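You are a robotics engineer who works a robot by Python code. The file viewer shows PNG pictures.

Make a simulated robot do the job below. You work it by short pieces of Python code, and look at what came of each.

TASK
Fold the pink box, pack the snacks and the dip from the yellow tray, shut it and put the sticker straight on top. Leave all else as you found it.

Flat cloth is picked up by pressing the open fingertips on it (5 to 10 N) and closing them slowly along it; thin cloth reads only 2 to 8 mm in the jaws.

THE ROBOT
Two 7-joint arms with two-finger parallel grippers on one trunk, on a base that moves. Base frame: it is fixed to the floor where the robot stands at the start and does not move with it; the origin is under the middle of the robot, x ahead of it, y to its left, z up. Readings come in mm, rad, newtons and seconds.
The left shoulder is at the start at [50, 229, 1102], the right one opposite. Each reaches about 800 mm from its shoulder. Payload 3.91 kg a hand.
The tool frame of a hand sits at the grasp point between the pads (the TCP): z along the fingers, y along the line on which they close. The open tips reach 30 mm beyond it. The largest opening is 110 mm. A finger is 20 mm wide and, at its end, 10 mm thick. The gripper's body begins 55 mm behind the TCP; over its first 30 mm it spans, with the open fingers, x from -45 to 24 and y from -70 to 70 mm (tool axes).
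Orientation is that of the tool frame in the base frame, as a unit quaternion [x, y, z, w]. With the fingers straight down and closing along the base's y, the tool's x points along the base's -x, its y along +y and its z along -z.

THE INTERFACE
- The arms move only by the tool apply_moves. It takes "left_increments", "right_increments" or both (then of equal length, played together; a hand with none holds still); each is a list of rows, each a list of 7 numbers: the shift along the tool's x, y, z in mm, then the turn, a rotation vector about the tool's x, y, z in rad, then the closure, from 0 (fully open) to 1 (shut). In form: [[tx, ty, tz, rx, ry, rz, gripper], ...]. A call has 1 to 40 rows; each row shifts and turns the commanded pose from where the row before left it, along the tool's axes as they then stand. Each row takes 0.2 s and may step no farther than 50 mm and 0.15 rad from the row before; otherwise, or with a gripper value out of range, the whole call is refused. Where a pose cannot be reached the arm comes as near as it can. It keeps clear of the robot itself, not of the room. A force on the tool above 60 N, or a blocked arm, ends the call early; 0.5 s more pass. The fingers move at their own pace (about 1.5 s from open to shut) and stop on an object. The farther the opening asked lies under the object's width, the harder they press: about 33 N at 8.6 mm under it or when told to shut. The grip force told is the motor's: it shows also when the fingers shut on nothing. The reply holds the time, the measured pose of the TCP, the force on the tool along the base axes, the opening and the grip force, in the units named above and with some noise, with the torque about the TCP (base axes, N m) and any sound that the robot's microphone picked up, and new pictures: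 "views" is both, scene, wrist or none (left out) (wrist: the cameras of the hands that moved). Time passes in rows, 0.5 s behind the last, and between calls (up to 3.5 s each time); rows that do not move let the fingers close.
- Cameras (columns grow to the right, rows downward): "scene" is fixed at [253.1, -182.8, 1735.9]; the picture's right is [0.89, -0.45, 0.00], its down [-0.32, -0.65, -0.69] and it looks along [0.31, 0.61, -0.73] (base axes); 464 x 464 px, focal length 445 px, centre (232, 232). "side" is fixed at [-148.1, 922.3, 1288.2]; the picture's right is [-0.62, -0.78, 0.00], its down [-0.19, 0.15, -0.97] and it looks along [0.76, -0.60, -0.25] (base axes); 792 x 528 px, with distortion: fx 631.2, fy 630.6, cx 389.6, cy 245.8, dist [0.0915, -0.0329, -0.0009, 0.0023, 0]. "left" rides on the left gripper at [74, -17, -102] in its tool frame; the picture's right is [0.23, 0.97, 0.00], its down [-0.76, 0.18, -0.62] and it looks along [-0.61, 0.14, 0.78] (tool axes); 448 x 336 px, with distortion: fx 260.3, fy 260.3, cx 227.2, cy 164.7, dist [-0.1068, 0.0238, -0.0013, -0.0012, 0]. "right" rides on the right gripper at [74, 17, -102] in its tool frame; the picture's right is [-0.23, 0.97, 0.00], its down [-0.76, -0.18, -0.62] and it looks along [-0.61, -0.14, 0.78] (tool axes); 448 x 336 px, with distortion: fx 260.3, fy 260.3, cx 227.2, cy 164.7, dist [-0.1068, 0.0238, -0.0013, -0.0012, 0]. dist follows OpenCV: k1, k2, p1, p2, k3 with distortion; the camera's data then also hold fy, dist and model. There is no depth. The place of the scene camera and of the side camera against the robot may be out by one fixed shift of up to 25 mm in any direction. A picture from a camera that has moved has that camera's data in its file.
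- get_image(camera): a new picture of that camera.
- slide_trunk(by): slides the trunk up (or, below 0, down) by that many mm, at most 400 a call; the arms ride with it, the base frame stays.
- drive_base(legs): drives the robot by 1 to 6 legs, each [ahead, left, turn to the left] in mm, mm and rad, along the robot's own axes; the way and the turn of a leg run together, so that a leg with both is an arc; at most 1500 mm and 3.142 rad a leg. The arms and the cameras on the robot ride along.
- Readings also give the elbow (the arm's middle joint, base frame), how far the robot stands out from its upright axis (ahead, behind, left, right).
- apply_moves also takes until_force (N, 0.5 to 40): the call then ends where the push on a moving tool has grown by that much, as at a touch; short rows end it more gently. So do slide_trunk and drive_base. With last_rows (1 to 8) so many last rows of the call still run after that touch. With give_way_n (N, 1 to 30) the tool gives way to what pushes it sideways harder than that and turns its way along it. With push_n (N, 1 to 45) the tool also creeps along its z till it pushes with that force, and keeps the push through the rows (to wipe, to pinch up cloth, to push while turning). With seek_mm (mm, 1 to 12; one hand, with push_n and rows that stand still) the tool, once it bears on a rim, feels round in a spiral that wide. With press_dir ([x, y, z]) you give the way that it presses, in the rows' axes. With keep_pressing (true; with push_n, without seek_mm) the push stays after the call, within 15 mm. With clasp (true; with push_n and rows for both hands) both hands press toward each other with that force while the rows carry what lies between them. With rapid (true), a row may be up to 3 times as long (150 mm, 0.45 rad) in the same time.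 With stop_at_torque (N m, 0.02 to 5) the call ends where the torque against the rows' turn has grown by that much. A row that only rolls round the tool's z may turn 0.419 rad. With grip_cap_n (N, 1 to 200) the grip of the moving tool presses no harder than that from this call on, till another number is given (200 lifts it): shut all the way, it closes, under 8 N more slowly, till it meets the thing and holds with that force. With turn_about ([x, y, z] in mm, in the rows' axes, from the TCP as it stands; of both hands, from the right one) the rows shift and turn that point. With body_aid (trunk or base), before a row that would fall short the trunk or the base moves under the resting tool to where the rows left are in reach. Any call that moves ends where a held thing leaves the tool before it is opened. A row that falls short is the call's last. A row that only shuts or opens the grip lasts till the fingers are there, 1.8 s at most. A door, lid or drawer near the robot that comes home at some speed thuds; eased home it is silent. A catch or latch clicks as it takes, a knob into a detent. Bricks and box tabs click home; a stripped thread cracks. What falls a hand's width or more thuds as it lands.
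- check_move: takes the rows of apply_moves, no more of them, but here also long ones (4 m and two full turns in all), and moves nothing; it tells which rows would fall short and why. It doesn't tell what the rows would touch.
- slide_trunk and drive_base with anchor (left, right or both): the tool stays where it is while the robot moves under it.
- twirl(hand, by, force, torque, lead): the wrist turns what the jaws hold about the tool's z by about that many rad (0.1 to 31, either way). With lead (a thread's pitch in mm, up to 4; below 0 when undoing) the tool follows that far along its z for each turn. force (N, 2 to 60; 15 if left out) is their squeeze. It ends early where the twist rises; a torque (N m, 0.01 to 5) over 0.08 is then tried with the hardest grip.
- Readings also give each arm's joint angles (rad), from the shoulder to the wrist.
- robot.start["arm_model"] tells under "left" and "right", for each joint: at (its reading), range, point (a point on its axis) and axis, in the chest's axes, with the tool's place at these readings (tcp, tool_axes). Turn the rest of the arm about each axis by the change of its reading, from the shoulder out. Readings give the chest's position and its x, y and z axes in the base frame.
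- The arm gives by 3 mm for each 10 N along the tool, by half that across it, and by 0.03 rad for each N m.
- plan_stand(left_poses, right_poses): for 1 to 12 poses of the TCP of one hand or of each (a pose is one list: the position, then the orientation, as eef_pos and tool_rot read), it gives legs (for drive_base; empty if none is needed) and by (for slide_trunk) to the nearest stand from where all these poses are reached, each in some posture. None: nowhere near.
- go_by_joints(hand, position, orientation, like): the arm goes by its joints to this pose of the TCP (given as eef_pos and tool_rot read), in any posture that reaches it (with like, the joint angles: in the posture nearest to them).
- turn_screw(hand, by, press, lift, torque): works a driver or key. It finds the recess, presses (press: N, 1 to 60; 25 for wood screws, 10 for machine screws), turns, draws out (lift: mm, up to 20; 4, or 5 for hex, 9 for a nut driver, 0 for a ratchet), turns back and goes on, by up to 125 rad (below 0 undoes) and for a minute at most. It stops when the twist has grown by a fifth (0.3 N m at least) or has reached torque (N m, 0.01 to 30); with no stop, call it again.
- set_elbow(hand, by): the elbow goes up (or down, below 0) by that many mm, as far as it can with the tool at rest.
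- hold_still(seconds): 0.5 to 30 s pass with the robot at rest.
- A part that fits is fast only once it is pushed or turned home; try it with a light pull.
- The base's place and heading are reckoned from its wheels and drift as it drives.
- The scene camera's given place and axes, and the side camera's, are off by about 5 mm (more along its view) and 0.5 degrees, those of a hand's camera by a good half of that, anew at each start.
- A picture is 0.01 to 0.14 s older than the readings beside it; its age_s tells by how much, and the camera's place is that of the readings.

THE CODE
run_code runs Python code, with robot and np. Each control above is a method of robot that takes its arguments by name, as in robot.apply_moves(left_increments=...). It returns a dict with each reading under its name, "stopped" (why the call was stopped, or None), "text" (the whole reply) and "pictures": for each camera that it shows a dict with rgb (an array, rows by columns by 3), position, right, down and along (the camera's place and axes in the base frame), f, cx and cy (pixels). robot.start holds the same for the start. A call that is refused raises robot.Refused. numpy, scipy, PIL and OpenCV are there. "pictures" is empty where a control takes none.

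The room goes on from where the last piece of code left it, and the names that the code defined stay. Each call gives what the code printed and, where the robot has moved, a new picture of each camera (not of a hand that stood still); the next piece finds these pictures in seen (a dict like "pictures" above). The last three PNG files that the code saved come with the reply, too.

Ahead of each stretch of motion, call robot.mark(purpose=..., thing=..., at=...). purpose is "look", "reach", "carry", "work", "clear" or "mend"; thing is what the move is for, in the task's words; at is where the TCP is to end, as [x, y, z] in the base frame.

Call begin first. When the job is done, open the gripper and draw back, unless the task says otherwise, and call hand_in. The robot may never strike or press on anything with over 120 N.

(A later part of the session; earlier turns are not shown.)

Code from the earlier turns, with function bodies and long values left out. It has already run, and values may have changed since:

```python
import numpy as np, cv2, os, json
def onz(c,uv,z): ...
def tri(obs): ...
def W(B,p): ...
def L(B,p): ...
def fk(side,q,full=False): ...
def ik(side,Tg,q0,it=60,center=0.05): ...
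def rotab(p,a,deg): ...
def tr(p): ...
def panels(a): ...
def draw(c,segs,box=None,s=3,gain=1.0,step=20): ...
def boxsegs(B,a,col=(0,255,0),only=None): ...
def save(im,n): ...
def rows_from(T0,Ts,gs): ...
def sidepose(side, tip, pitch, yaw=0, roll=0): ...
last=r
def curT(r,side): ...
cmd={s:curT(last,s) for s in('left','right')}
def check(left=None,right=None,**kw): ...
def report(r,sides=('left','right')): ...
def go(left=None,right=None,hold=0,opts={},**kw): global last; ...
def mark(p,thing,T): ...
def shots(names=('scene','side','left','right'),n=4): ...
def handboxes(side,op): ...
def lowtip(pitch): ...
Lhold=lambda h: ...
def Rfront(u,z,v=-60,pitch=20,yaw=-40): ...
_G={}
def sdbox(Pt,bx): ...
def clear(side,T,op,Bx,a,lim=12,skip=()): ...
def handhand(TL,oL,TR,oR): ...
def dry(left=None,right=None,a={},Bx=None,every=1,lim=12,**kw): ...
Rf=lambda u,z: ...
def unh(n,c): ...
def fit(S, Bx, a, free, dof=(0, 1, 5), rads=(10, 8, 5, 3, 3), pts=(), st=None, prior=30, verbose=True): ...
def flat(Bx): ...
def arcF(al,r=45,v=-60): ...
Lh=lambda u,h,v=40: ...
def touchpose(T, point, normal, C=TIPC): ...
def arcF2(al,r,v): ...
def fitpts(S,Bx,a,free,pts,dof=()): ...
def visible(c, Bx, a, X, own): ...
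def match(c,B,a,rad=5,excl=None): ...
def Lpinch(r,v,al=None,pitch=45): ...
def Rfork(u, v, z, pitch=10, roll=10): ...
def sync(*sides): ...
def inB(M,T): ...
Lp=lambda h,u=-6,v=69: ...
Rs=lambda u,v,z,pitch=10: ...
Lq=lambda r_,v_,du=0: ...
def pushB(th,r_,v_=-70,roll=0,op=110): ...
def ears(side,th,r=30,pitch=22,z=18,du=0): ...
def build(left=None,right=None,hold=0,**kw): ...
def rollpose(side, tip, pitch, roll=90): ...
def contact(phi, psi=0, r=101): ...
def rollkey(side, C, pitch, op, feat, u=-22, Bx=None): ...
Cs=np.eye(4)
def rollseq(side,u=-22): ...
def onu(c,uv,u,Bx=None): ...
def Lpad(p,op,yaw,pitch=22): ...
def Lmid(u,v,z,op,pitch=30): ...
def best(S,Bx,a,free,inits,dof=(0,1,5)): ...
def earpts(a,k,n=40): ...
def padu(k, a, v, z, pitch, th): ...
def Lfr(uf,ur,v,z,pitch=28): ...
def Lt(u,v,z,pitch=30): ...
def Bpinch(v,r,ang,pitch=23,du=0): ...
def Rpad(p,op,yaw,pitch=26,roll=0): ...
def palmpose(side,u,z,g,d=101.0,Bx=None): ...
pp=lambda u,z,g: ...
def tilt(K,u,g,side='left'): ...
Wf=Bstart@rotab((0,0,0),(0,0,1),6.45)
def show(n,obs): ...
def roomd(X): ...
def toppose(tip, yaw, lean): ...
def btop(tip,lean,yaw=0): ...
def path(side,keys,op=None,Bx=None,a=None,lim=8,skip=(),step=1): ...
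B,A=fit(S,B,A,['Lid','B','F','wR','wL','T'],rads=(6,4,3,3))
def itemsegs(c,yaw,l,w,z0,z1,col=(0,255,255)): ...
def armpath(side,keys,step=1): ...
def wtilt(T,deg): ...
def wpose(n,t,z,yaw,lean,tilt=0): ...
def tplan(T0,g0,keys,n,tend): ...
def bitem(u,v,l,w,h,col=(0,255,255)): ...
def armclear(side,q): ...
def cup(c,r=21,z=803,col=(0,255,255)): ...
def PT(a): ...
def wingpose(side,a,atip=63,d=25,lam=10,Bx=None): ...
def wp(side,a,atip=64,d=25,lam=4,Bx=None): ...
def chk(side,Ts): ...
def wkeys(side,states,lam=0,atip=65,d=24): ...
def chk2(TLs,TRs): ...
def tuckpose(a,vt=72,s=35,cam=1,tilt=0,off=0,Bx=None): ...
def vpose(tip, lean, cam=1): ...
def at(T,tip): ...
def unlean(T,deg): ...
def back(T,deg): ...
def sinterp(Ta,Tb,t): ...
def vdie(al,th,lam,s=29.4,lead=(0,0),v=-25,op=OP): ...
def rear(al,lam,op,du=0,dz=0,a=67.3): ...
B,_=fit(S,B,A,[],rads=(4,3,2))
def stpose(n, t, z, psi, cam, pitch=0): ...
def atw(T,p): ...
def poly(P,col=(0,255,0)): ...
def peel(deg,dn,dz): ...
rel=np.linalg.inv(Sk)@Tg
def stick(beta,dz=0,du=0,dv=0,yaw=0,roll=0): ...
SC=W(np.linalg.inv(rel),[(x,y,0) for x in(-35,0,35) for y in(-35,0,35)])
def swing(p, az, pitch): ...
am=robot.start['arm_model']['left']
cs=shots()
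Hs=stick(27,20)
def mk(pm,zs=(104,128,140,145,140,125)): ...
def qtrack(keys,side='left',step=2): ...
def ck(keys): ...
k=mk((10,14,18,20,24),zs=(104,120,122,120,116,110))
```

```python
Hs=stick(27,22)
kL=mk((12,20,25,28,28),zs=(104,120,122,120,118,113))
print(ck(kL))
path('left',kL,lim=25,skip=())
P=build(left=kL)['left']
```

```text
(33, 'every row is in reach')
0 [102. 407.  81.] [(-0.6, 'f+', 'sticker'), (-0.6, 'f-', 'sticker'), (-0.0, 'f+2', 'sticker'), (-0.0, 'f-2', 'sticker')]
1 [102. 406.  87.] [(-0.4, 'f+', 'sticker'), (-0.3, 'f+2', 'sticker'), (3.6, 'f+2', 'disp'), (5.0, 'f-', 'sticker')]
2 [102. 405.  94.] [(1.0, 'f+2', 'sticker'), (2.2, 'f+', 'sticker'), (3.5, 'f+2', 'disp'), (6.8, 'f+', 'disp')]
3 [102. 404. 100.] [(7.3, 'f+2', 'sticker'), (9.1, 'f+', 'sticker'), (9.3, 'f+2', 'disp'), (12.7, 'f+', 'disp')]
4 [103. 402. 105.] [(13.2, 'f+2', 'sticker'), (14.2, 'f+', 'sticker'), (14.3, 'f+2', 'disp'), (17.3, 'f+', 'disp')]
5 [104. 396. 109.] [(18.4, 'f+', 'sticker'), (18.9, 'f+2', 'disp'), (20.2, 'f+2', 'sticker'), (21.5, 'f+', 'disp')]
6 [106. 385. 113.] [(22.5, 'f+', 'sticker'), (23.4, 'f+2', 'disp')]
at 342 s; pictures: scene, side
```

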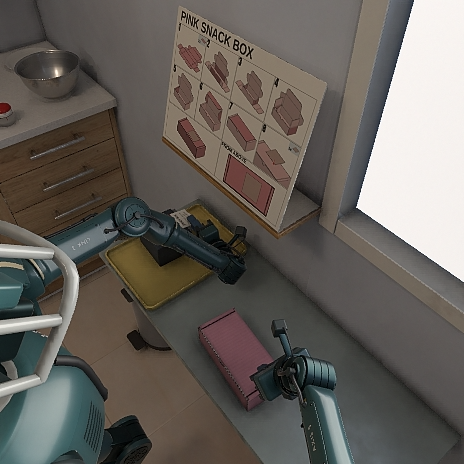

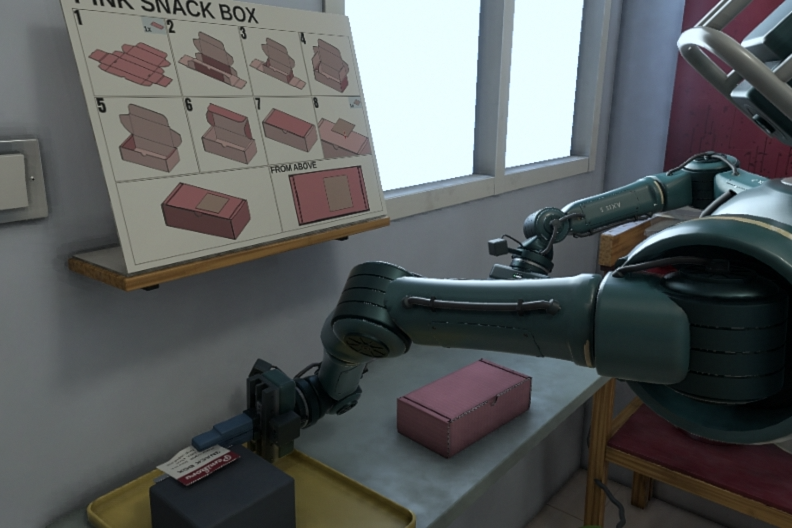

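```python
dmin=min(handhand(T,0,cmd['right'],0) for T in P[0][20:])
smin=min(min(sdbox(L(cmd['right'],W(T,SC)),bx).min() for bx in handboxes('right',0)) for T in P[0][20:])
print(dmin,smin)
assert dmin>25 and smin>10
mark('carry','sticker',Hs)
go(left=kL,hold=1)
cs=shots()
save(np.hstack([cv2.resize(cs['scene']['rgb'],(792,792)),cv2.resize(cs['side']['rgb'],(1188,792))]),'a.png')
save(np.hstack([cv2.resize(cs['left']['rgb'],None,fx=2,fy=2),cv2.resize(cs['right']['rgb'],None,fx=2,fy=2)]),'b.png')
```

```text
52.0 28.613150658373065
left tip(box) [-28.8 -11.7  94.9] err [-3.   0.7 -3.3] [ 0.007 -0.016 -0.009] F(box) [ 0.9  0.2 -0.3] M [-0.04, -0.03, 0.01] open 0.2 grip 32.6 q [ 1.36  0.83 -1.69  1.81 -0.73  0.65 -2.83]
t 349.1 stopped: None ["left joints allow a turn about the tool's z of: [0.349, -6.283]"]
at 349 s; pictures: scene, left, side, a.png, b.png
```

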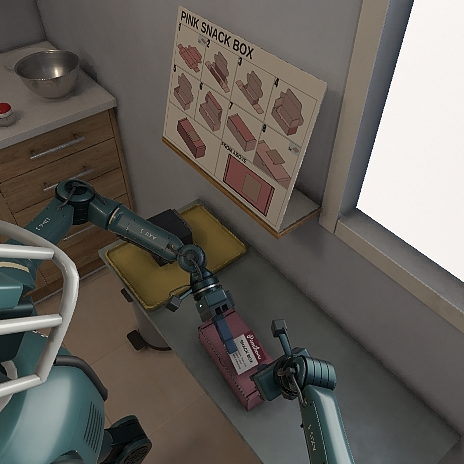

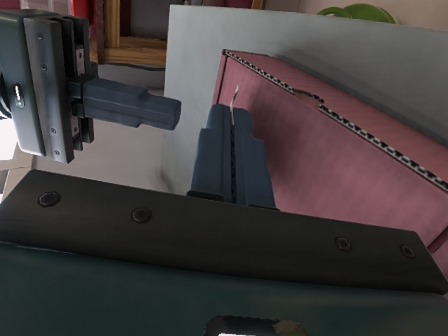

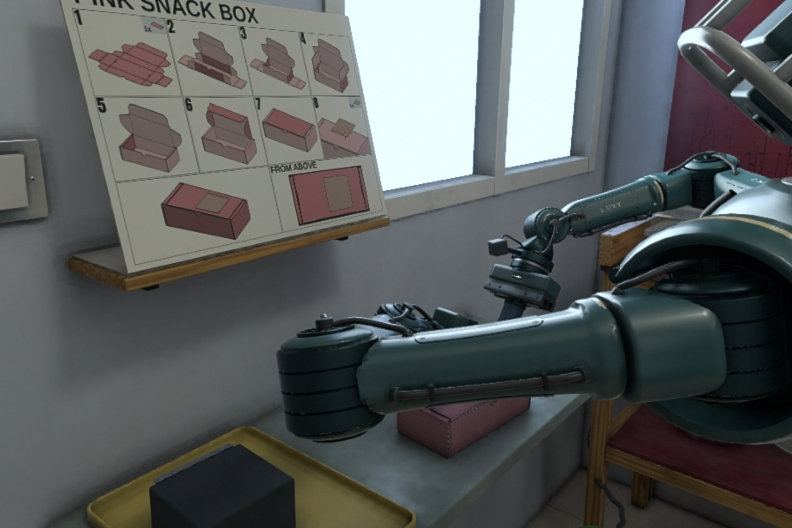

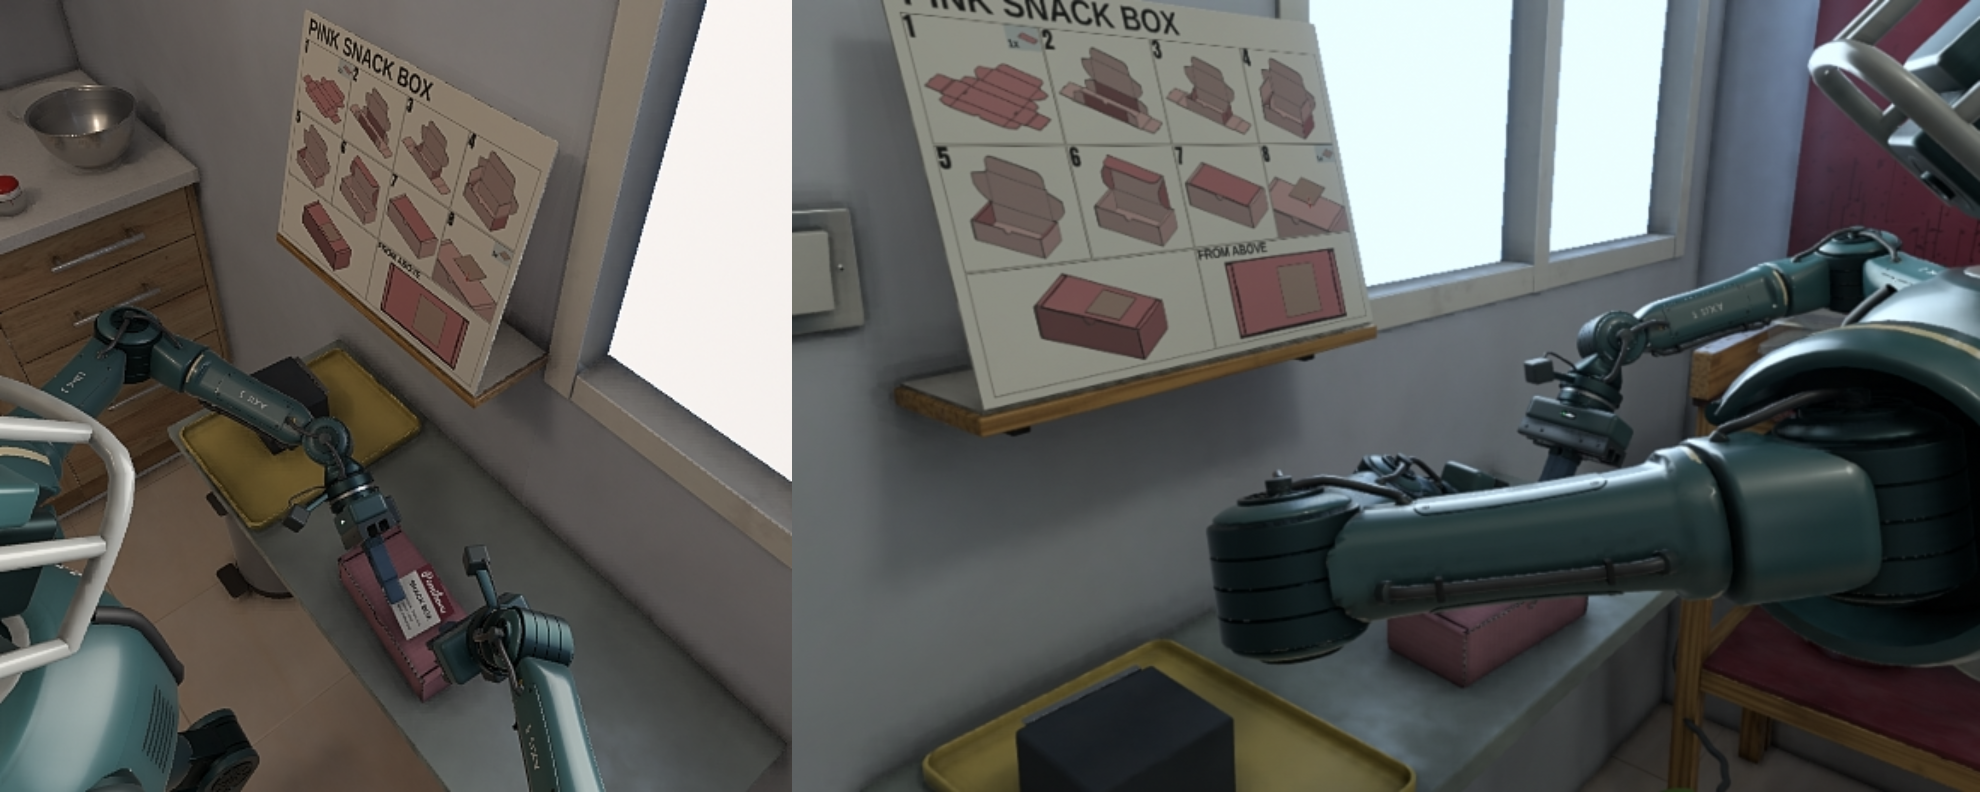

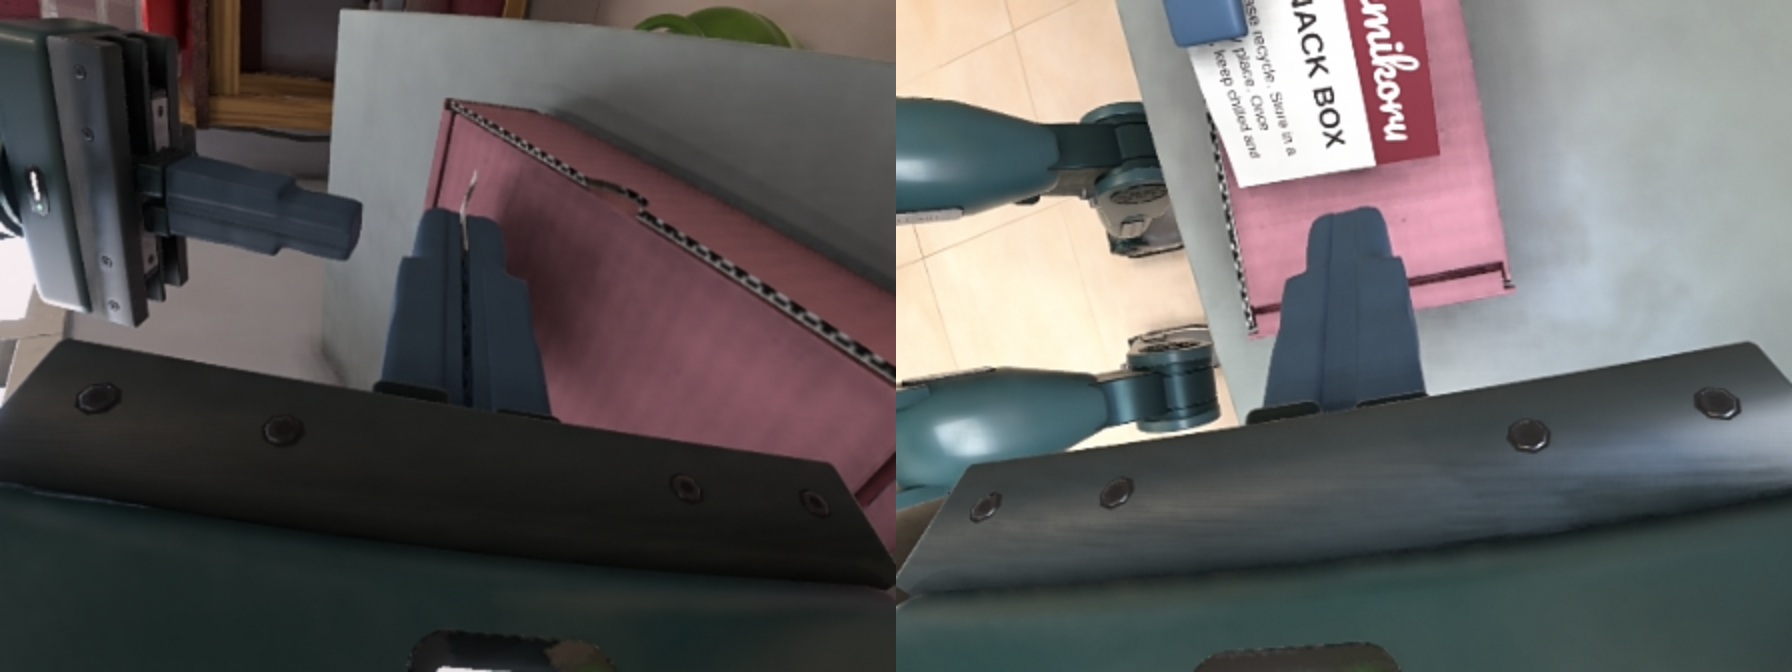

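```python
cs=shots(('scene','left','right'),n=6)
TL=curT(last,'left'); Sw=W(TL,SC); print(L(B,Sw).round(1))
corn=Sw[[0,2,8,6]]
tgt=W(B,np.array([[1-35,-55,55],[1+35,-55,55],[1+35,15,55],[1-35,15,55]]))
segs=poly(corn,(0,255,0))+poly(tgt,(0,255,255))+boxsegs(B,A,only=['Lid'])
im1=draw(cs['right'],segs,(120,0,330,180),s=5)
im2=draw(cs['scene'],segs,(190,300,290,415),s=8,gain=1.4,step=10)
im3=draw(cs['left'],segs,(190,40,340,150),s=7,gain=1.5,step=10)
save(im1,'a.png'); save(im2,'b.png'); save(im3,'c.png')
```

```text
[[ 33.1   7.9 106.5]
 [ 33.1 -23.2  90.4]
 [ 33.1 -54.3  74.4]
 [ -1.9   8.2 105.9]
 [ -1.9 -22.9  89.8]
 [ -1.9 -54.   73.8]
 [-36.9   8.6 105.3]
 [-36.9 -22.5  89.2]
 [-36.9 -53.6  73.2]]
at 349 s; pictures: a.png, b.png, c.png
```

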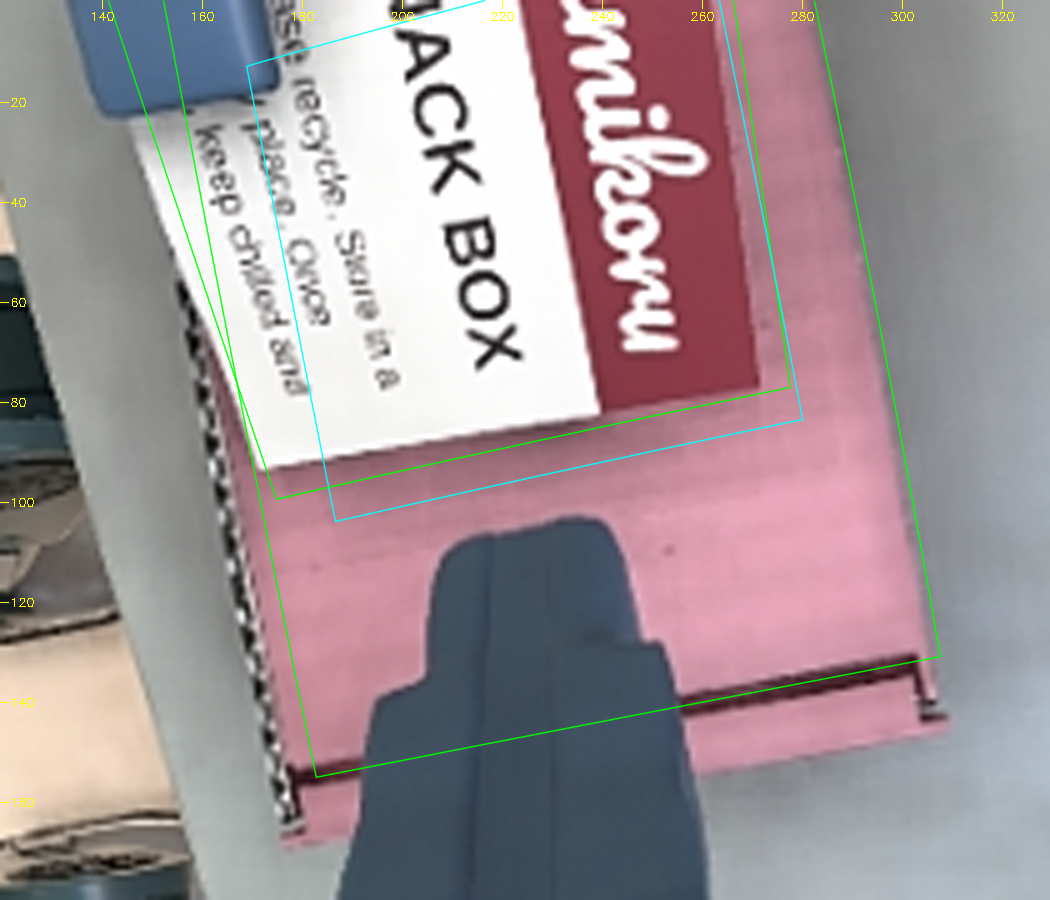

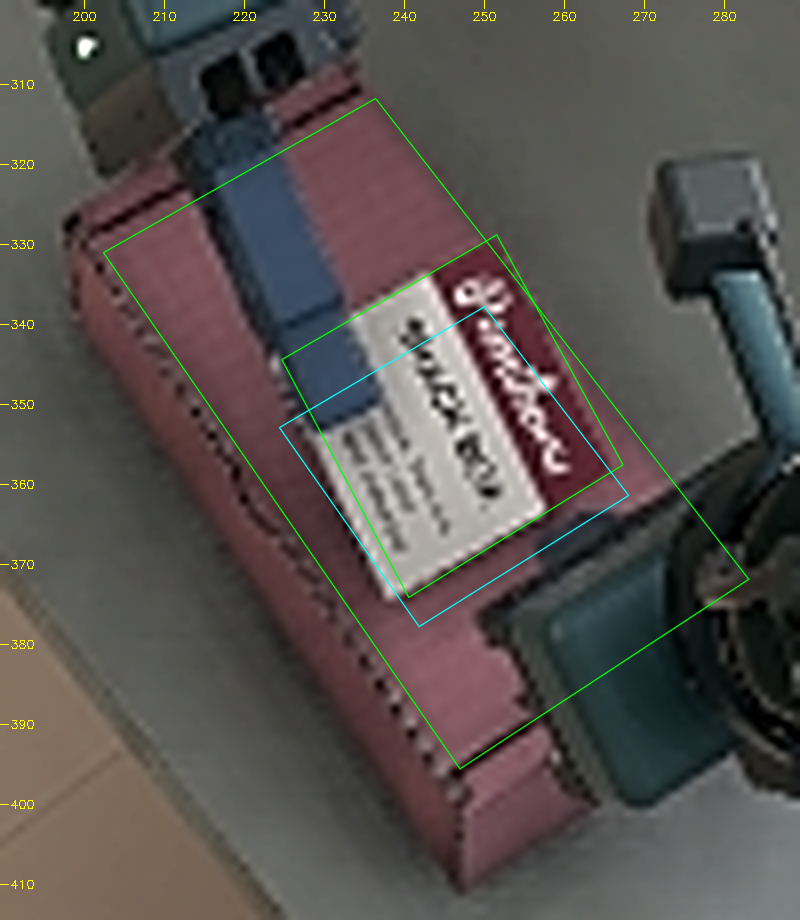

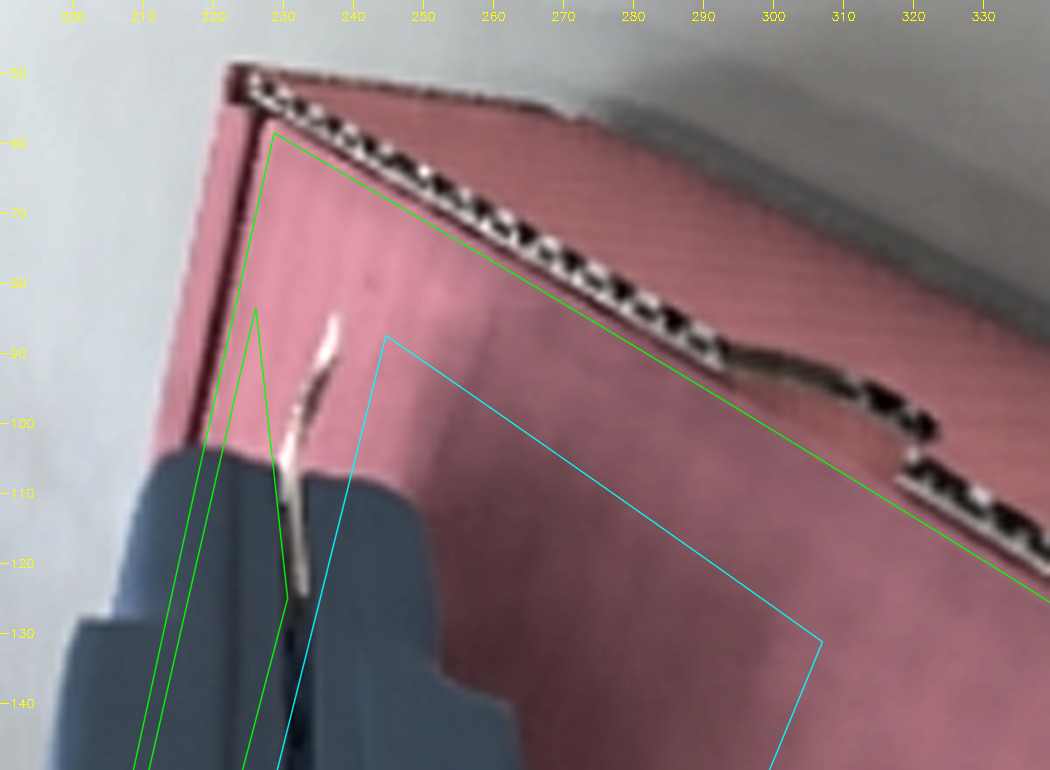

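```python
R_,L_,S_=cs['right'],cs['left'],cs['scene']
def ob(c,uv,z): return L(B,onz(c,uv,B[2,3]+z)).round(1)
def t_(*a):
    r=tri(*a)
    return r
try:
    print('FR r+l',t_([(R_,(171.3,93.7)),(L_,(237.6,84.6))]))
except Exception as e: print(e)
for z in(60,64,68,72): print(z,'FR',ob(R_,(171.3,93.7),z),'BR',ob(R_,(271.3,76.9),z),'| scene FR',ob(S_,(238.0,374.7),z),'| left FR',ob(L_,(237.6,84.6),z))
print('box in right cam: outer FR',ob(R_,(175.8,169.3),56.5),'outer BR',ob(R_,(309,143.6),56.5),'lid BR',ob(R_,(302.5,130.5),55),'lid FR',ob(R_,(179.5,152.5),55))
print('back edge',[ob(R_,p,54) for p in[(304.5,130),(295,70),(283.5,2)]],'front wall',[ob(R_,p,55) for p in[(177.5,164),(155.8,57)]])
```

```text
FR r+l (array([444.47377353, 210.41302855, 851.16832879]), [array([ 1.1, -0.8]), array([-0.2, -1.3])])
60 FR [-42.6 -46.2  60. ] BR [ 30.4 -50.3  60. ] | scene FR [-38.5 -46.5  60. ] | left FR [-35.  -57.9  60. ]
64 FR [-41.4 -47.2  64. ] BR [ 30.  -51.1  64. ] | scene FR [-39.6 -48.   64. ] | left FR [-36.9 -52.2  64. ]
68 FR [-40.1 -48.1  68. ] BR [ 29.7 -52.   68. ] | scene FR [-40.7 -49.6  68. ] | left FR [-38.8 -46.5  68. ]
72 FR [-38.9 -49.1  72. ] BR [ 29.4 -52.9  72. ] | scene FR [-41.8 -51.2  72. ] | left FR [-40.7 -40.8  72. ]
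box in right cam: outer FR [ -52.1 -101.7   56.5] outer BR [  48.3 -101.1   56.5] lid BR [ 45.6 -91.1  55. ] lid FR [-47.  -89.7  55. ]
back edge [array([ 47.3, -91. ,  54. ]), array([ 48.3, -47.6,  54. ]), array([49.8,  2. , 54. ])] front wall [array([-50.4, -98. ,  55. ]), array([-50.5, -15.1,  55. ])]
at 349 s; pictures: none, as the robot has not moved
```

```python
from scipy.ndimage import map_coordinates
def edgepts(c,p0,p1,chan,sign,n=14,w=4,ridge=False):
    img=c['rgb'].astype(float); F=img@np.array(chan,float)
    p0=np.array(p0,float);p1=np.array(p1,float); d=(p1-p0)/np.linalg.norm(p1-p0); nr=np.array([-d[1],d[0]]); out=[]
    s=np.arange(-w,w+.01,0.1)
    for p in np.linspace(p0,p1,n):
        pr=sum(map_coordinates(F,[(p+o*d)[1]+s*nr[1],(p+o*d)[0]+s*nr[0]],order=3,mode='nearest') for o in(-1,0,1))
        g=-pr if ridge else np.abs(np.gradient(pr))
        g=np.convolve(g,np.ones(7)/7,'same') if not ridge else g
        out.append(p+s[np.argmax(g[4:-4])+4]*nr)
    return np.array(out)
def line_on(c,uv,z,ax):
    P=np.array([L(B,onz(c,p,B[2,3]+z)) for p in uv]); a,b=(0,1) if ax=='u' else (1,0)
    k=np.polyfit(P[:,a],P[:,b],1); res=P[:,b]-np.polyval(k,P[:,a]); ok=np.abs(res)<max(2*res.std(),.1); k=np.polyfit(P[ok,a],P[ok,b],1)
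    return dict(span=(P[0,a].round(1),P[-1,a].round(1)),mid=np.polyval(k,P[:,a].mean()).round(1),yaw=round(np.degrees(np.arctan(k[0]))*(1 if ax=='u' else -1),2),sd=res.std().round(2))
print('box back edge',line_on(R_,edgepts(R_,(303.5,125),(283.5,4),(1,-1,0),1),54,'v'))
print('box right outer',line_on(R_,np.vstack([edgepts(R_,(181,168.3),(190,166.5),(1,-1,0),1,4),edgepts(R_,(263,153),(305,144.5),(1,-1,0),1)]),56.5,'u'))
print('gap right',line_on(R_,np.vstack([edgepts(R_,(182,154),(190,152.5),(1,1,1),1,4,3,True),edgepts(R_,(259,140),(300,132.3),(1,1,1),1,10,3,True)]),55,'u'))
print('front wall outer',line_on(R_,edgepts(R_,(174.5,163),(154.3,60),(1,1,1),1,20,2.5),55,'v'))
fe=edgepts(R_,(174,93.2),(269,77.3),(0,1,0),1,20,3)
for z in(63,66,69): print(z,'sticker far',line_on(R_,fe,z,'u'))
print({k:np.round(W(v,np.array(_G[k])).min(0),1).tolist()+np.round(W(v,np.array(_G[k])).max(0),1).tolist() for k,v in panels(A).items() if k in _G} if False else '')
Pn=panels(A)
for k in _G:
    X=_G[k]@Pn[k]; print(k,X.min(0).round(1),X.max(0).round(1))
```

```text
box back edge {'span': (np.float64(-87.3), np.float64(0.6)), 'mid': np.float64(48.3), 'yaw': np.float64(-0.42), 'sd': np.float64(0.05)}
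box right outer {'span': (np.float64(-47.9), np.float64(45.5)), 'mid': np.float64(-102.4), 'yaw': np.float64(-0.45), 'sd': np.float64(0.11)}
gap right {'span': (np.float64(-45.3), np.float64(43.7)), 'mid': np.float64(-92.9), 'yaw': np.float64(-0.57), 'sd': np.float64(0.14)}
front wall outer {'span': (np.float64(-96.8), np.float64(-17.1)), 'mid': np.float64(-51.3), 'yaw': np.float64(-0.2), 'sd': np.float64(0.36)}
63 sticker far {'span': (np.float64(-39.6), np.float64(28.5)), 'mid': np.float64(-49.0), 'yaw': np.float64(-3.43), 'sd': np.float64(0.1)}
66 sticker far {'span': (np.float64(-38.7), np.float64(28.3)), 'mid': np.float64(-49.7), 'yaw': np.float64(-3.43), 'sd': np.float64(0.1)}
69 sticker far {'span': (np.float64(-37.8), np.float64(28.1)), 'mid': np.float64(-50.4), 'yaw': np.float64(-3.43), 'sd': np.float64(0.09)}

base [ -49.5 -103.     0. ] [ 49.5 103.    0. ]
F [ -48.5 -100.    -1. ] [-48.5 100.   54. ]
B [  48.5 -100.    -1. ] [ 48.5 100.   54. ]
Lid [-46.  -92.   51.3] [49.5 92.  53. ]
T [-45.  -88.    2.3] [-45.   88.   52.3]
eFL [-49.5  99.    2. ] [-4. 99. 52.]
eBL [ 4. 99.  2.] [49.5 99.  52. ]
wL [-40.   91.    6.2] [48.5 92.6 53.9]
oL [-51. 102.  -1.] [ 51. 102.  54.]
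sL [-47.   96.5  53. ] [ 47. 103.  53.]
iL [-47.   97.5  -2.5] [47.  97.5 54. ]
eFR [-49.5 -99.    2. ] [ -4. -99.  52.]
eBR [  4. -99.   2.] [ 49.5 -99.   52. ]
wR [-40.  -92.6   6.2] [ 48.5 -91.   53.9]
oR [ -51. -102.   -1.] [  51. -102.   54.]
sR [ -47. -103.   53.] [ 47.  -96.5  53. ]
iR [-47.  -97.5  -2.5] [ 47.  -97.5  54. ]
at 349 s; pictures: none, as the robot has not moved
```

```python
print('cam',L(B,R_['position']).round(1))
def onslope(c,uv):
    z=70
    for _ in range(20):
        P=L(B,onz(c,uv,B[2,3]+z)); z=67.3+(P[1]+50)*(94.9-67.3)/(50-12.5)
    return P
for nm,a,b,ch in(('band',(239,79),(223.5,3),(0,1,0)),('back',(271,73),(262,4),(1,1,1)),('front',(170,91),(147,26),(0,1,0))):
    uv=edgepts(R_,a,b,ch,1,12,3); P=np.array([onslope(R_,p) for p in uv]); k=np.polyfit(P[:,1],P[:,0],1)
    print(nm,P[0].round(1),P[-1].round(1),'yaw',-np.degrees(np.arctan(k[0])).round(2))
```

```text
cam [ 14.6 -90.7 246.6]
band [  8.1 -48.8  68.2] [  9.2 -10.7  96.2] yaw -1.56
back [ 30.1 -49.4  67.8] [ 30.7 -15.1  93. ] yaw -0.95
front [-39.8 -46.5  69.9] [-39.1 -11.5  95.6] yaw -0.46
at 349 s; pictures: none, as the robot has not moved
```

```python
Bi=np.linalg.inv(B)
Pm=np.array([-5.2,-49.8,68.5])
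D=tr(np.array([-0.5,-54.4,59.5])-Pm)@rotab(Pm,(0,0,1),1.5)@rotab(Pm,(0,1,0),1.0)@rotab(Pm,(1,0,0),3)
print('back corner moves',(W(D,Pm+[35,0,0])-W(D,Pm)).round(2))
bias=np.linalg.inv(TL)@cmd['left']
Td1=B@D@Bi@TL; T1=Td1@bias
print('tip',L(B,W(Td1,[0,0,30])).round(1),'dir',(Bi[:3,:3]@Td1[:3,2]).round(3))
Td2=B@tr((0,8.3,-15))@Bi@Td1
print('final tip',L(B,W(Td2,[0,0,30])).round(1),clear('left',Td2,0,B,A,15),clear('left',Td2,6,B,A,15))
k=[(1.0,T1,None)]; check(k)
print(robot.check_move(left_increments=chk('left',[T1,Td2@bias,Td2@bias@tr((0,0,-60))]))['text'])
mark('carry','sticker',T1)
go(left=k,hold=1)
cs=shots(('scene','left','right'),n=6)
R_,L_,S_=cs['right'],cs['left'],cs['scene']
tgt=W(B@rotab((0,0,0),(0,0,1),-0.45),np.array([[-35.3,-54.4,55],[34.7,-54.4,55],[34.7,15.6,55],[-35.3,15.6,55]]))
segs=poly(tgt,(0,255,255))
save(draw(R_,segs,(120,0,330,180),s=5),'a.png'); save(draw(L_,segs,(190,40,340,150),s=7,gain=1.5,step=10),'c.png')
```

```text
back corner moves [34.98  0.92 -0.61]
tip [-24.5 -18.3  88.2] dir [-0.074 -0.851 -0.519]
final tip [-24.5 -10.   73.2] [(12.5, 'f+', 'Lid'), (13.7, 'body', 'wL'), (14.3, 'body', 'iL'), (14.6, 'body', 'Lid'), (14.8, 'body', 'sL')] [(10.0, 'f+', 'Lid'), (13.7, 'body', 'wL'), (14.3, 'body', 'iL'), (14.6, 'body', 'Lid'), (14.6, 'f+', 'T'), (14.8, 'body', 'sL')]
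5 rows: every row is in reach
every row is in reach
left tip(box) [-24.6 -17.1  87.3] err [-3.3  2.  -4.1] [ 0.007 -0.009 -0.009] F(box) [-1.2  0.4 -0.3] M [-0.01, 0.02, -0.02] open 0.2 grip 33.1 q [ 1.41  0.8  -1.74  1.8  -0.78  0.62 -2.73]
t 350.4 stopped: None ["left joints allow a turn about the tool's z of: [0.349, -6.283]"]
at 350 s; pictures: scene, left, side, a.png, c.png
```

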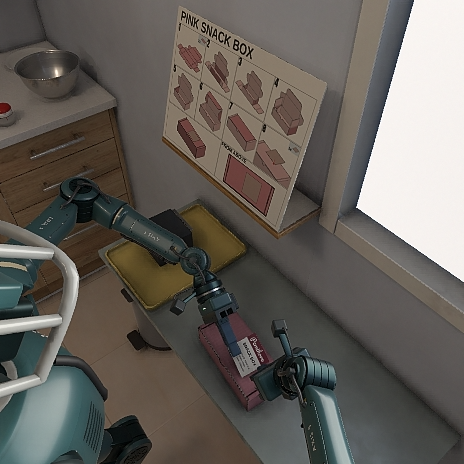

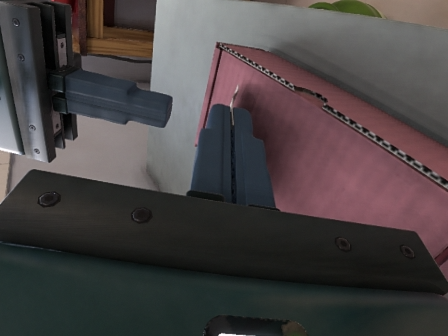

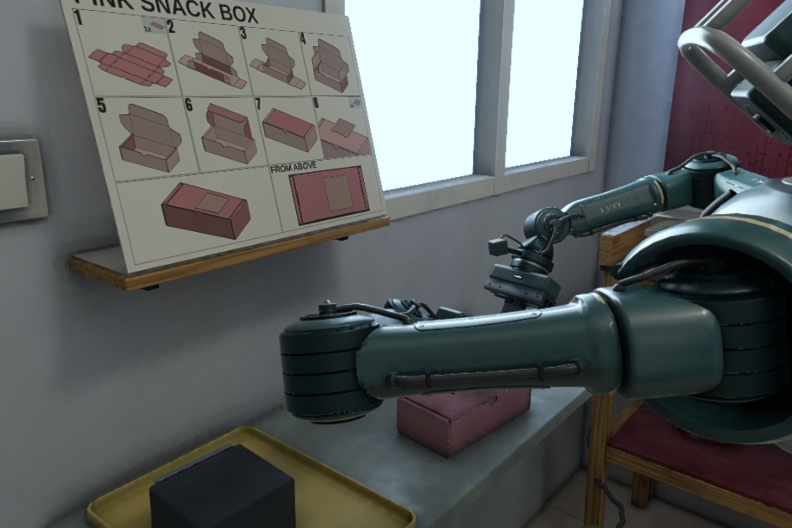

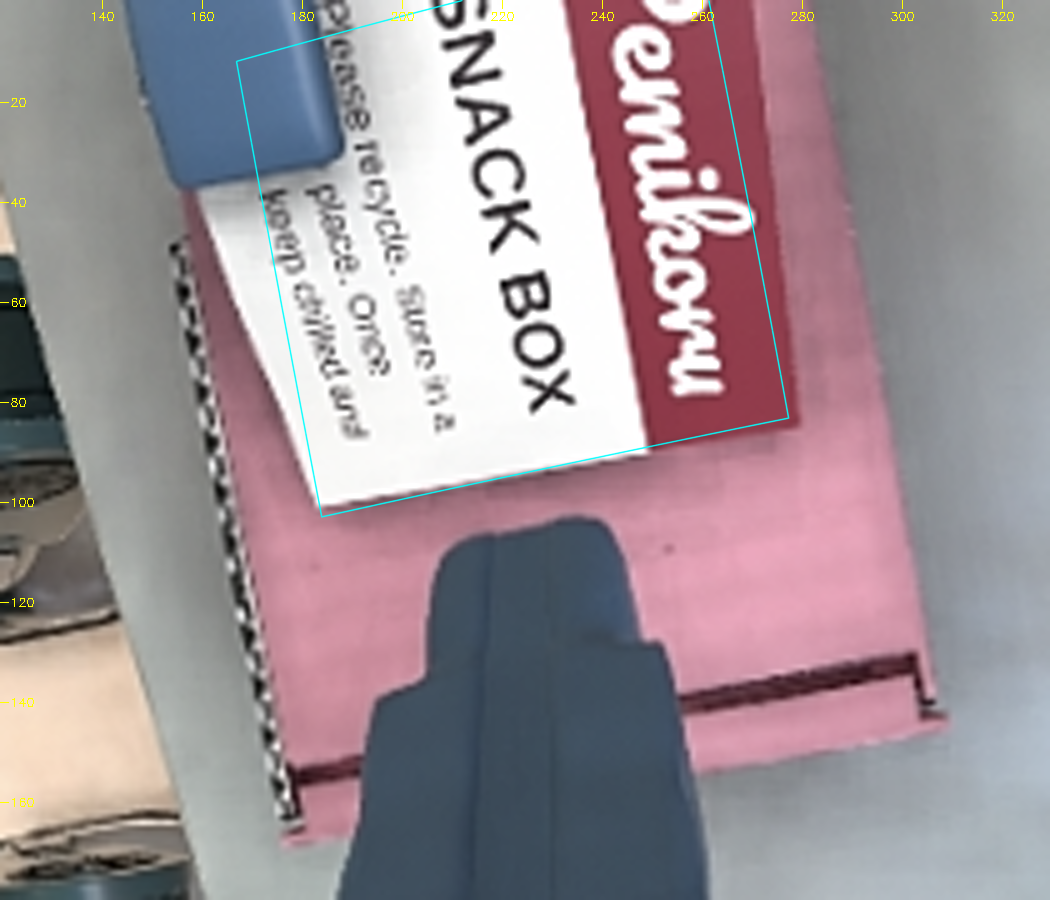

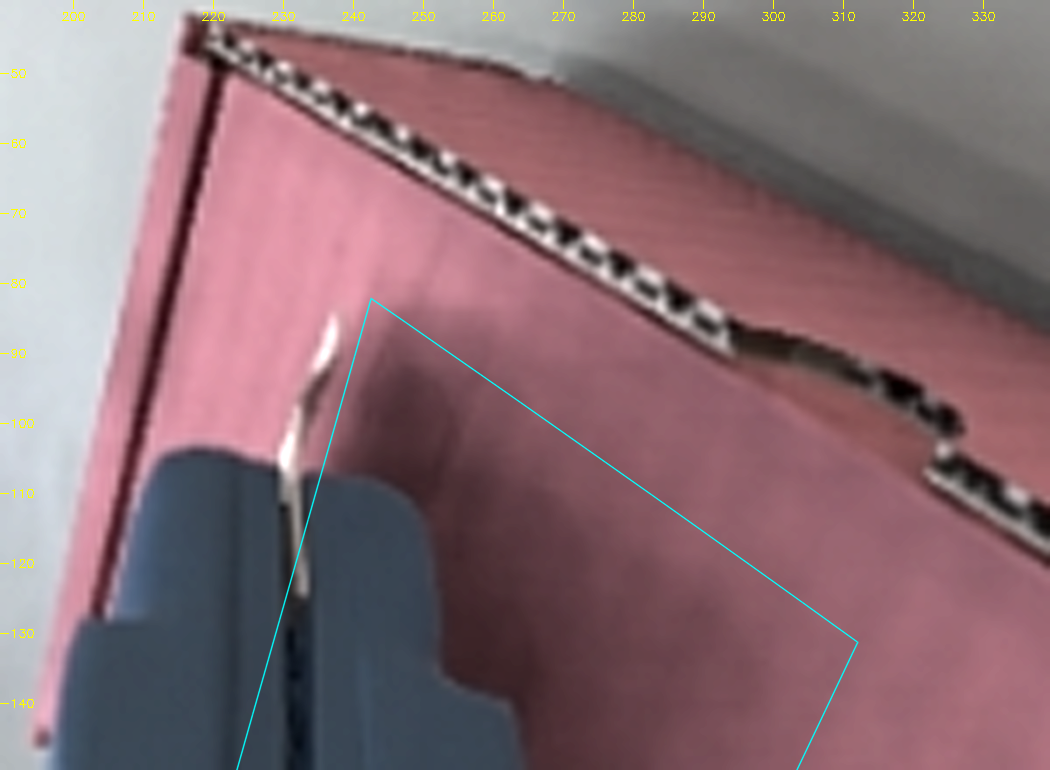

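```python
Pm=np.array([-0.3,-54,58.5])
def mv(T,d,yaw=0,about=Pm): return B@tr(d)@rotab(about,(0,0,1),yaw)@Bi@T
Ta=mv(cmd['left'],(0,0.3,-4),0.4); Tb=mv(cmd['left'],(0,7.0,-16.5),0.5)
Rp=B@sidepose('right',(0,-40,69),57)
kl=[(0.5,Ta,None),(1.4,Tb,None),(1.8,Tb,None)]
kr=[(0.9,B@sidepose('right',(0,-62,84),56.5),None),(1.8,Rp,None)]
print(handhand(Tb,0,Rp,0),clear('left',Tb@np.linalg.inv(bias),6,B,A,15)); check(kl,kr)
assert handhand(Tb,0,Rp,0)>8
mark('carry','sticker',Tb)
go(left=kl,right=kr,hold=1)
cs=shots(('scene','left','right'),n=6)
R_,L_,S_=cs['right'],cs['left'],cs['scene']
save(draw(R_,segs,(120,10,330,200),s=5),'a.png'); save(draw(L_,segs,(170,40,340,170),s=6,gain=1.5,step=10),'c.png')
```

```text
15.9 [(8.5, 'f+', 'Lid'), (12.2, 'body', 'wL'), (13.2, 'body', 'Lid'), (13.3, 'f+', 'T'), (13.6, 'body', 'iL'), (14.0, 'body', 'sL'), (14.3, 'body', 'F')]
9 rows: every row is in reach
left tip(box) [-23.7 -10.   71.4] err [-2.1  2.5 -3.5] [ 0.005 -0.012 -0.01 ] F(box) [ 0.5  0.5 -0.5] M [-0.02, 0.01, -0.02] open 0.2 grip 33.0 q [ 1.36  0.81 -1.73  1.79 -0.78  0.62 -2.77]
right tip(box) [ -1.  -39.   69.7] err [-1.3  0.9  0.7] [-0.001 -0.003 -0.003] F(box) [-0.8  0.1  1.2] M [0.01, 0.01, 0.01] open 0.0 grip 22.6 q [ 1.68  0.59 -1.92  1.75 -1.2   0.77 -0.63]
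t 352.5 stopped: None ["left joints allow a turn about the tool's z of: [0.349, -6.283]", "right joints allow a turn about the tool's z of: [4.363, -2.443]"]
at 353 s; pictures: scene, right, left, side, a.png, c.png
```

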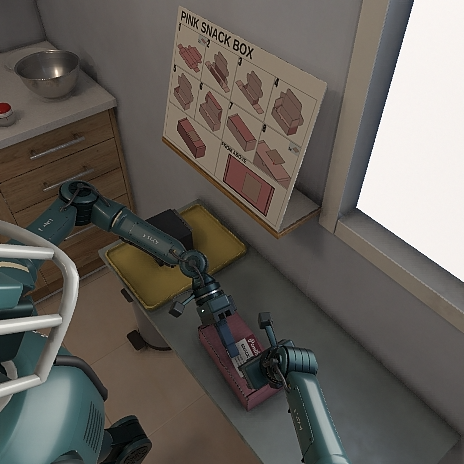

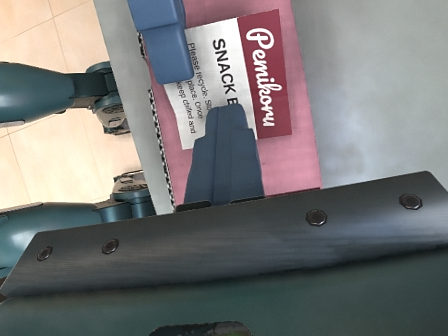

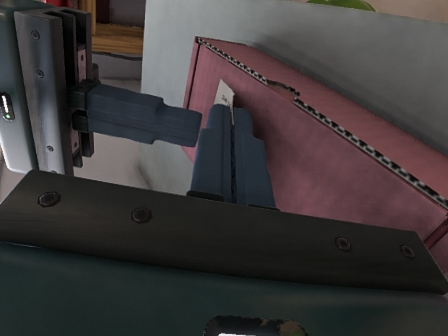

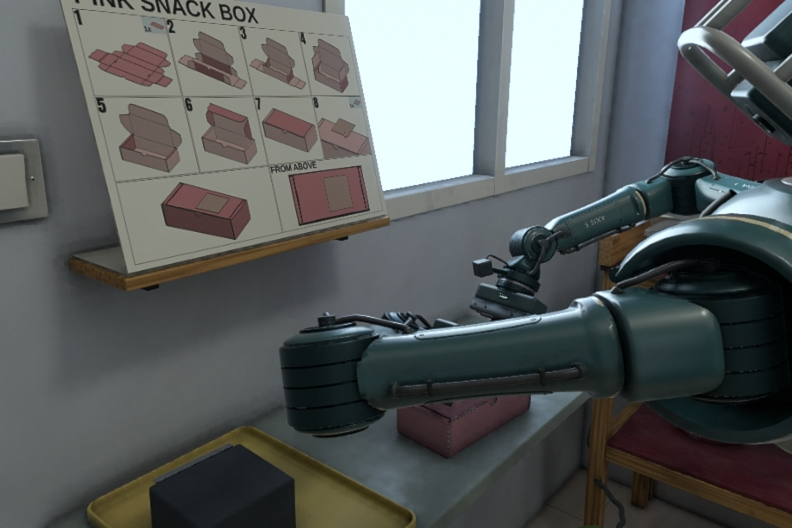

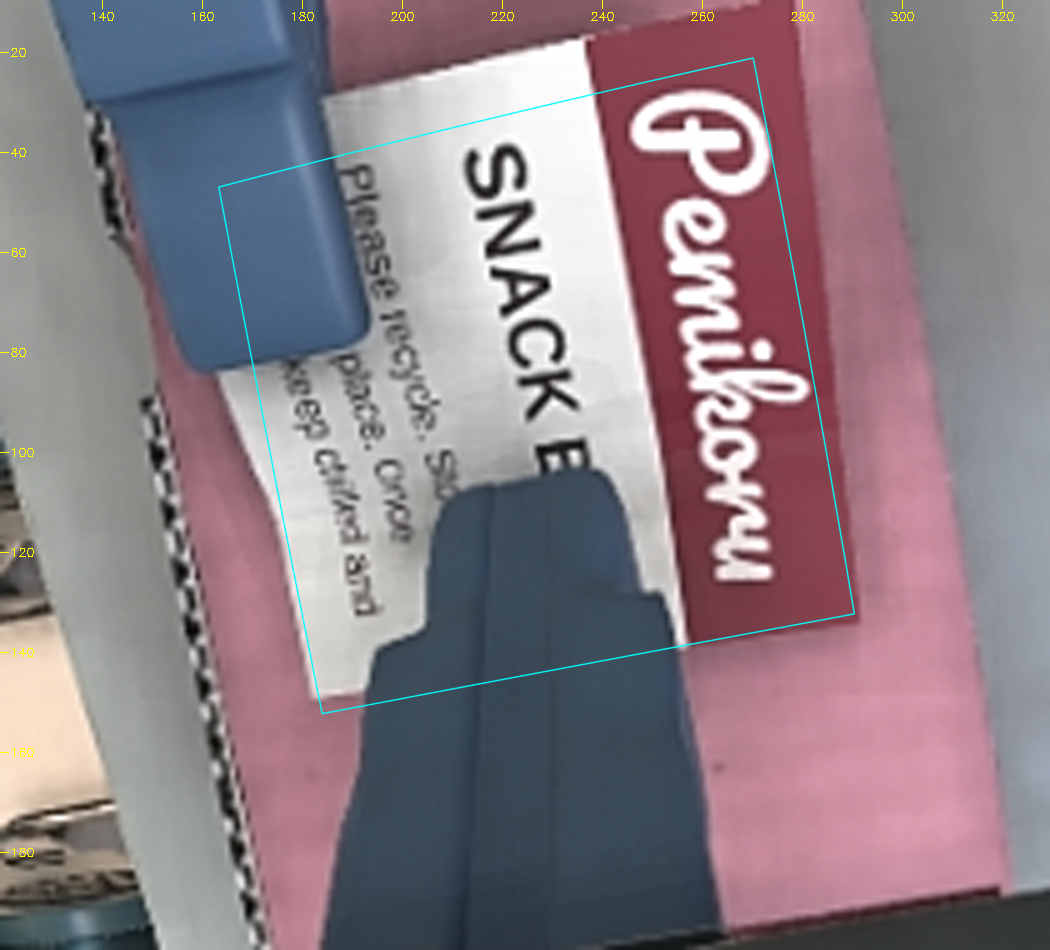

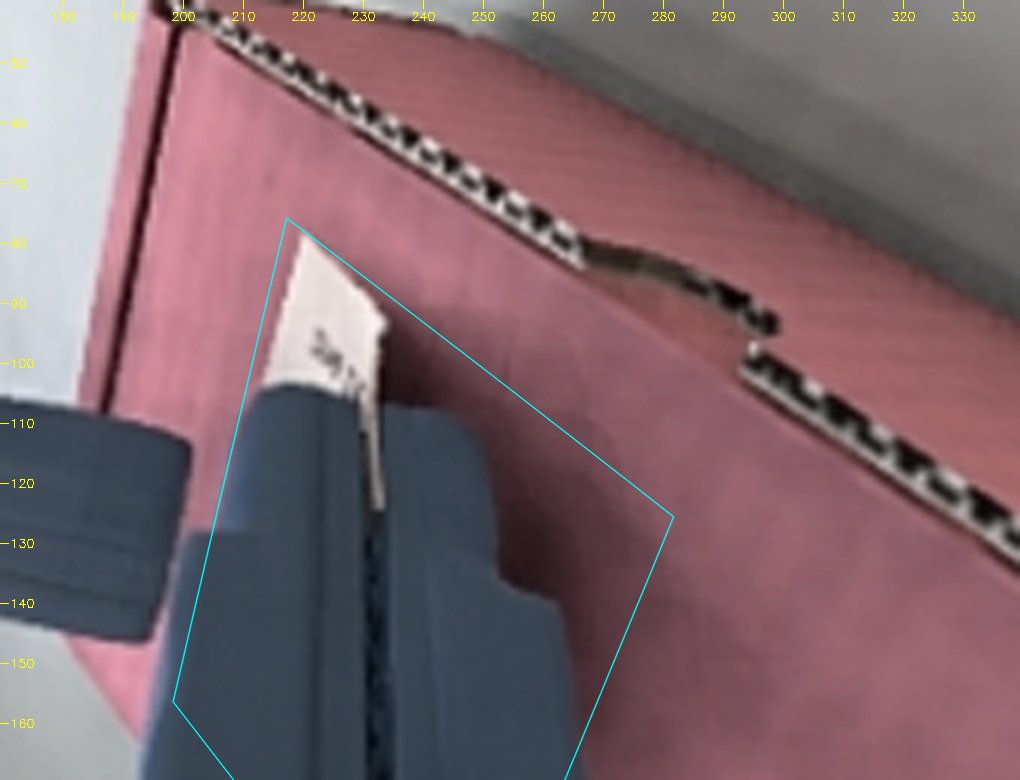

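```python
print('cam',L(B,R_['position']).round(1))
print('box back edge',line_on(R_,edgepts(R_,(320.5,180),(290.5,6),(1,-1,0),1,20),54,'v'))
print('front wall outer',line_on(R_,edgepts(R_,(168.3,197),(147.3,92),(1,1,1),1,20,2.5),55,'v'))
fe=np.vstack([edgepts(R_,(184.5,149),(190,148.3),(0,1,0),1,4,3),edgepts(R_,(261,138),(288,134),(0,1,0),1,8,3)])
print('far edge',line_on(R_,fe,55,'u'))
print('far edge back part',line_on(R_,fe[4:],55,'u'))
print('band far strip',line_on(R_,edgepts(R_,(256,127),(251.5,99),(0,1,0),1,10,2.5),56,'v'))
print('back far strip',line_on(R_,edgepts(R_,(290.7,131),(286.5,97),(1,1,1),1,10,2.5),56,'v'))
print('front far strip',line_on(R_,edgepts(R_,(181.5,147),(175,115),(0,1,0),1,10,2.5),56,'v'))
ne=edgepts(R_,(188,28.5),(276,9),(0,1,0),1,20,3)
for z in (78,82): print('near edge',z,line_on(R_,ne,z,'u'))
print('corners',ob(R_,(182,149.5),55),ob(R_,(291.3,133.8),55))
```

```text
cam [ 14.1 -52.1 221.9]
box back edge {'span': (np.float64(-88.2), np.float64(22.1)), 'mid': np.float64(49.1), 'yaw': np.float64(-0.47), 'sd': np.float64(0.07)}
front wall outer {'span': (np.float64(-81.9), np.float64(-10.2)), 'mid': np.float64(-51.5), 'yaw': np.float64(-0.51), 'sd': np.float64(0.45)}
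far edge {'span': (np.float64(-34.9), np.float64(32.6)), 'mid': np.float64(-54.3), 'yaw': np.float64(-3.24), 'sd': np.float64(0.07)}
far edge back part {'span': (np.float64(15.5), np.float64(32.6)), 'mid': np.float64(-55.4), 'yaw': np.float64(-3.11), 'sd': np.float64(0.07)}
band far strip {'span': (np.float64(-47.3), np.float64(-29.6)), 'mid': np.float64(13.8), 'yaw': np.float64(-2.55), 'sd': np.float64(0.06)}
back far strip {'span': (np.float64(-53.9), np.float64(-32.8)), 'mid': np.float64(35.6), 'yaw': np.float64(-3.59), 'sd': np.float64(0.09)}
front far strip {'span': (np.float64(-50.4), np.float64(-29.2)), 'mid': np.float64(-36.2), 'yaw': np.float64(-0.44), 'sd': np.float64(0.06)}
near edge 78 {'span': (np.float64(-12.5), np.float64(36.3)), 'mid': np.float64(12.5), 'yaw': np.float64(-1.52), 'sd': np.float64(0.12)}
near edge 82 {'span': (np.float64(-11.7), np.float64(35.7)), 'mid': np.float64(10.7), 'yaw': np.float64(-1.52), 'sd': np.float64(0.12)}
corners [-36.7 -52.1  55. ] [ 34.7 -55.7  55. ]
at 353 s; pictures: none, as the robot has not moved
```

```python
Tc=mv(cmd['left'],(0.3,0.2,0),2.6,about=np.array([-1,-54,55.]))
mark('work','sticker',Tc)
go(left=[(0.6,Tc,None)],hold=1)
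cs=shots(('left','right'),n=6); R_,L_=cs['right'],cs['left']
print('box back edge',line_on(R_,edgepts(R_,(320.5,180),(290.5,6),(1,-1,0),1,20),54,'v'))
fe=np.vstack([edgepts(R_,(185.5,150),(189.5,149.3),(0,1,0),1,4,4),edgepts(R_,(262,137),(287,132.5),(0,1,0),1,8,4)])
print('far edge',line_on(R_,fe,55,'u'))
print('band far strip',line_on(R_,edgepts(R_,(256,125),(251,99),(0,1,0),1,10,3),56,'v'))
save(draw(R_,segs,(120,10,330,200),s=5),'a.png'); save(draw(L_,segs,(170,40,340,170),s=6,gain=1.5,step=10),'c.png')
```

```text
left tip(box) [-24.8  -9.8  69.8] err [-1.8  3.5 -5.1] [ 0.006 -0.01  -0.008] F(box) [ 1.2 -0.5 -0.2] M [0.0, -0.01, 0.03] open 0.2 grip 33.5 q [ 1.38  0.82 -1.76  1.83 -0.81  0.55 -2.71]
t 353.4 stopped: None ["left joints allow a turn about the tool's z of: [0.524, -6.283]"]
box back edge {'span': (np.float64(-88.2), np.float64(22.2)), 'mid': np.float64(49.5), 'yaw': np.float64(-0.49), 'sd': np.float64(0.05)}
far edge {'span': (np.float64(-34.1), np.float64(32.5)), 'mid': np.float64(-53.7), 'yaw': np.float64(-0.69), 'sd': np.float64(0.05)}
band far strip {'span': (np.float64(-46.0), np.float64(-29.5)), 'mid': np.float64(13.9), 'yaw': np.float64(-0.3), 'sd': np.float64(0.05)}
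at 353 s; pictures: scene, side, a.png, c.png
```

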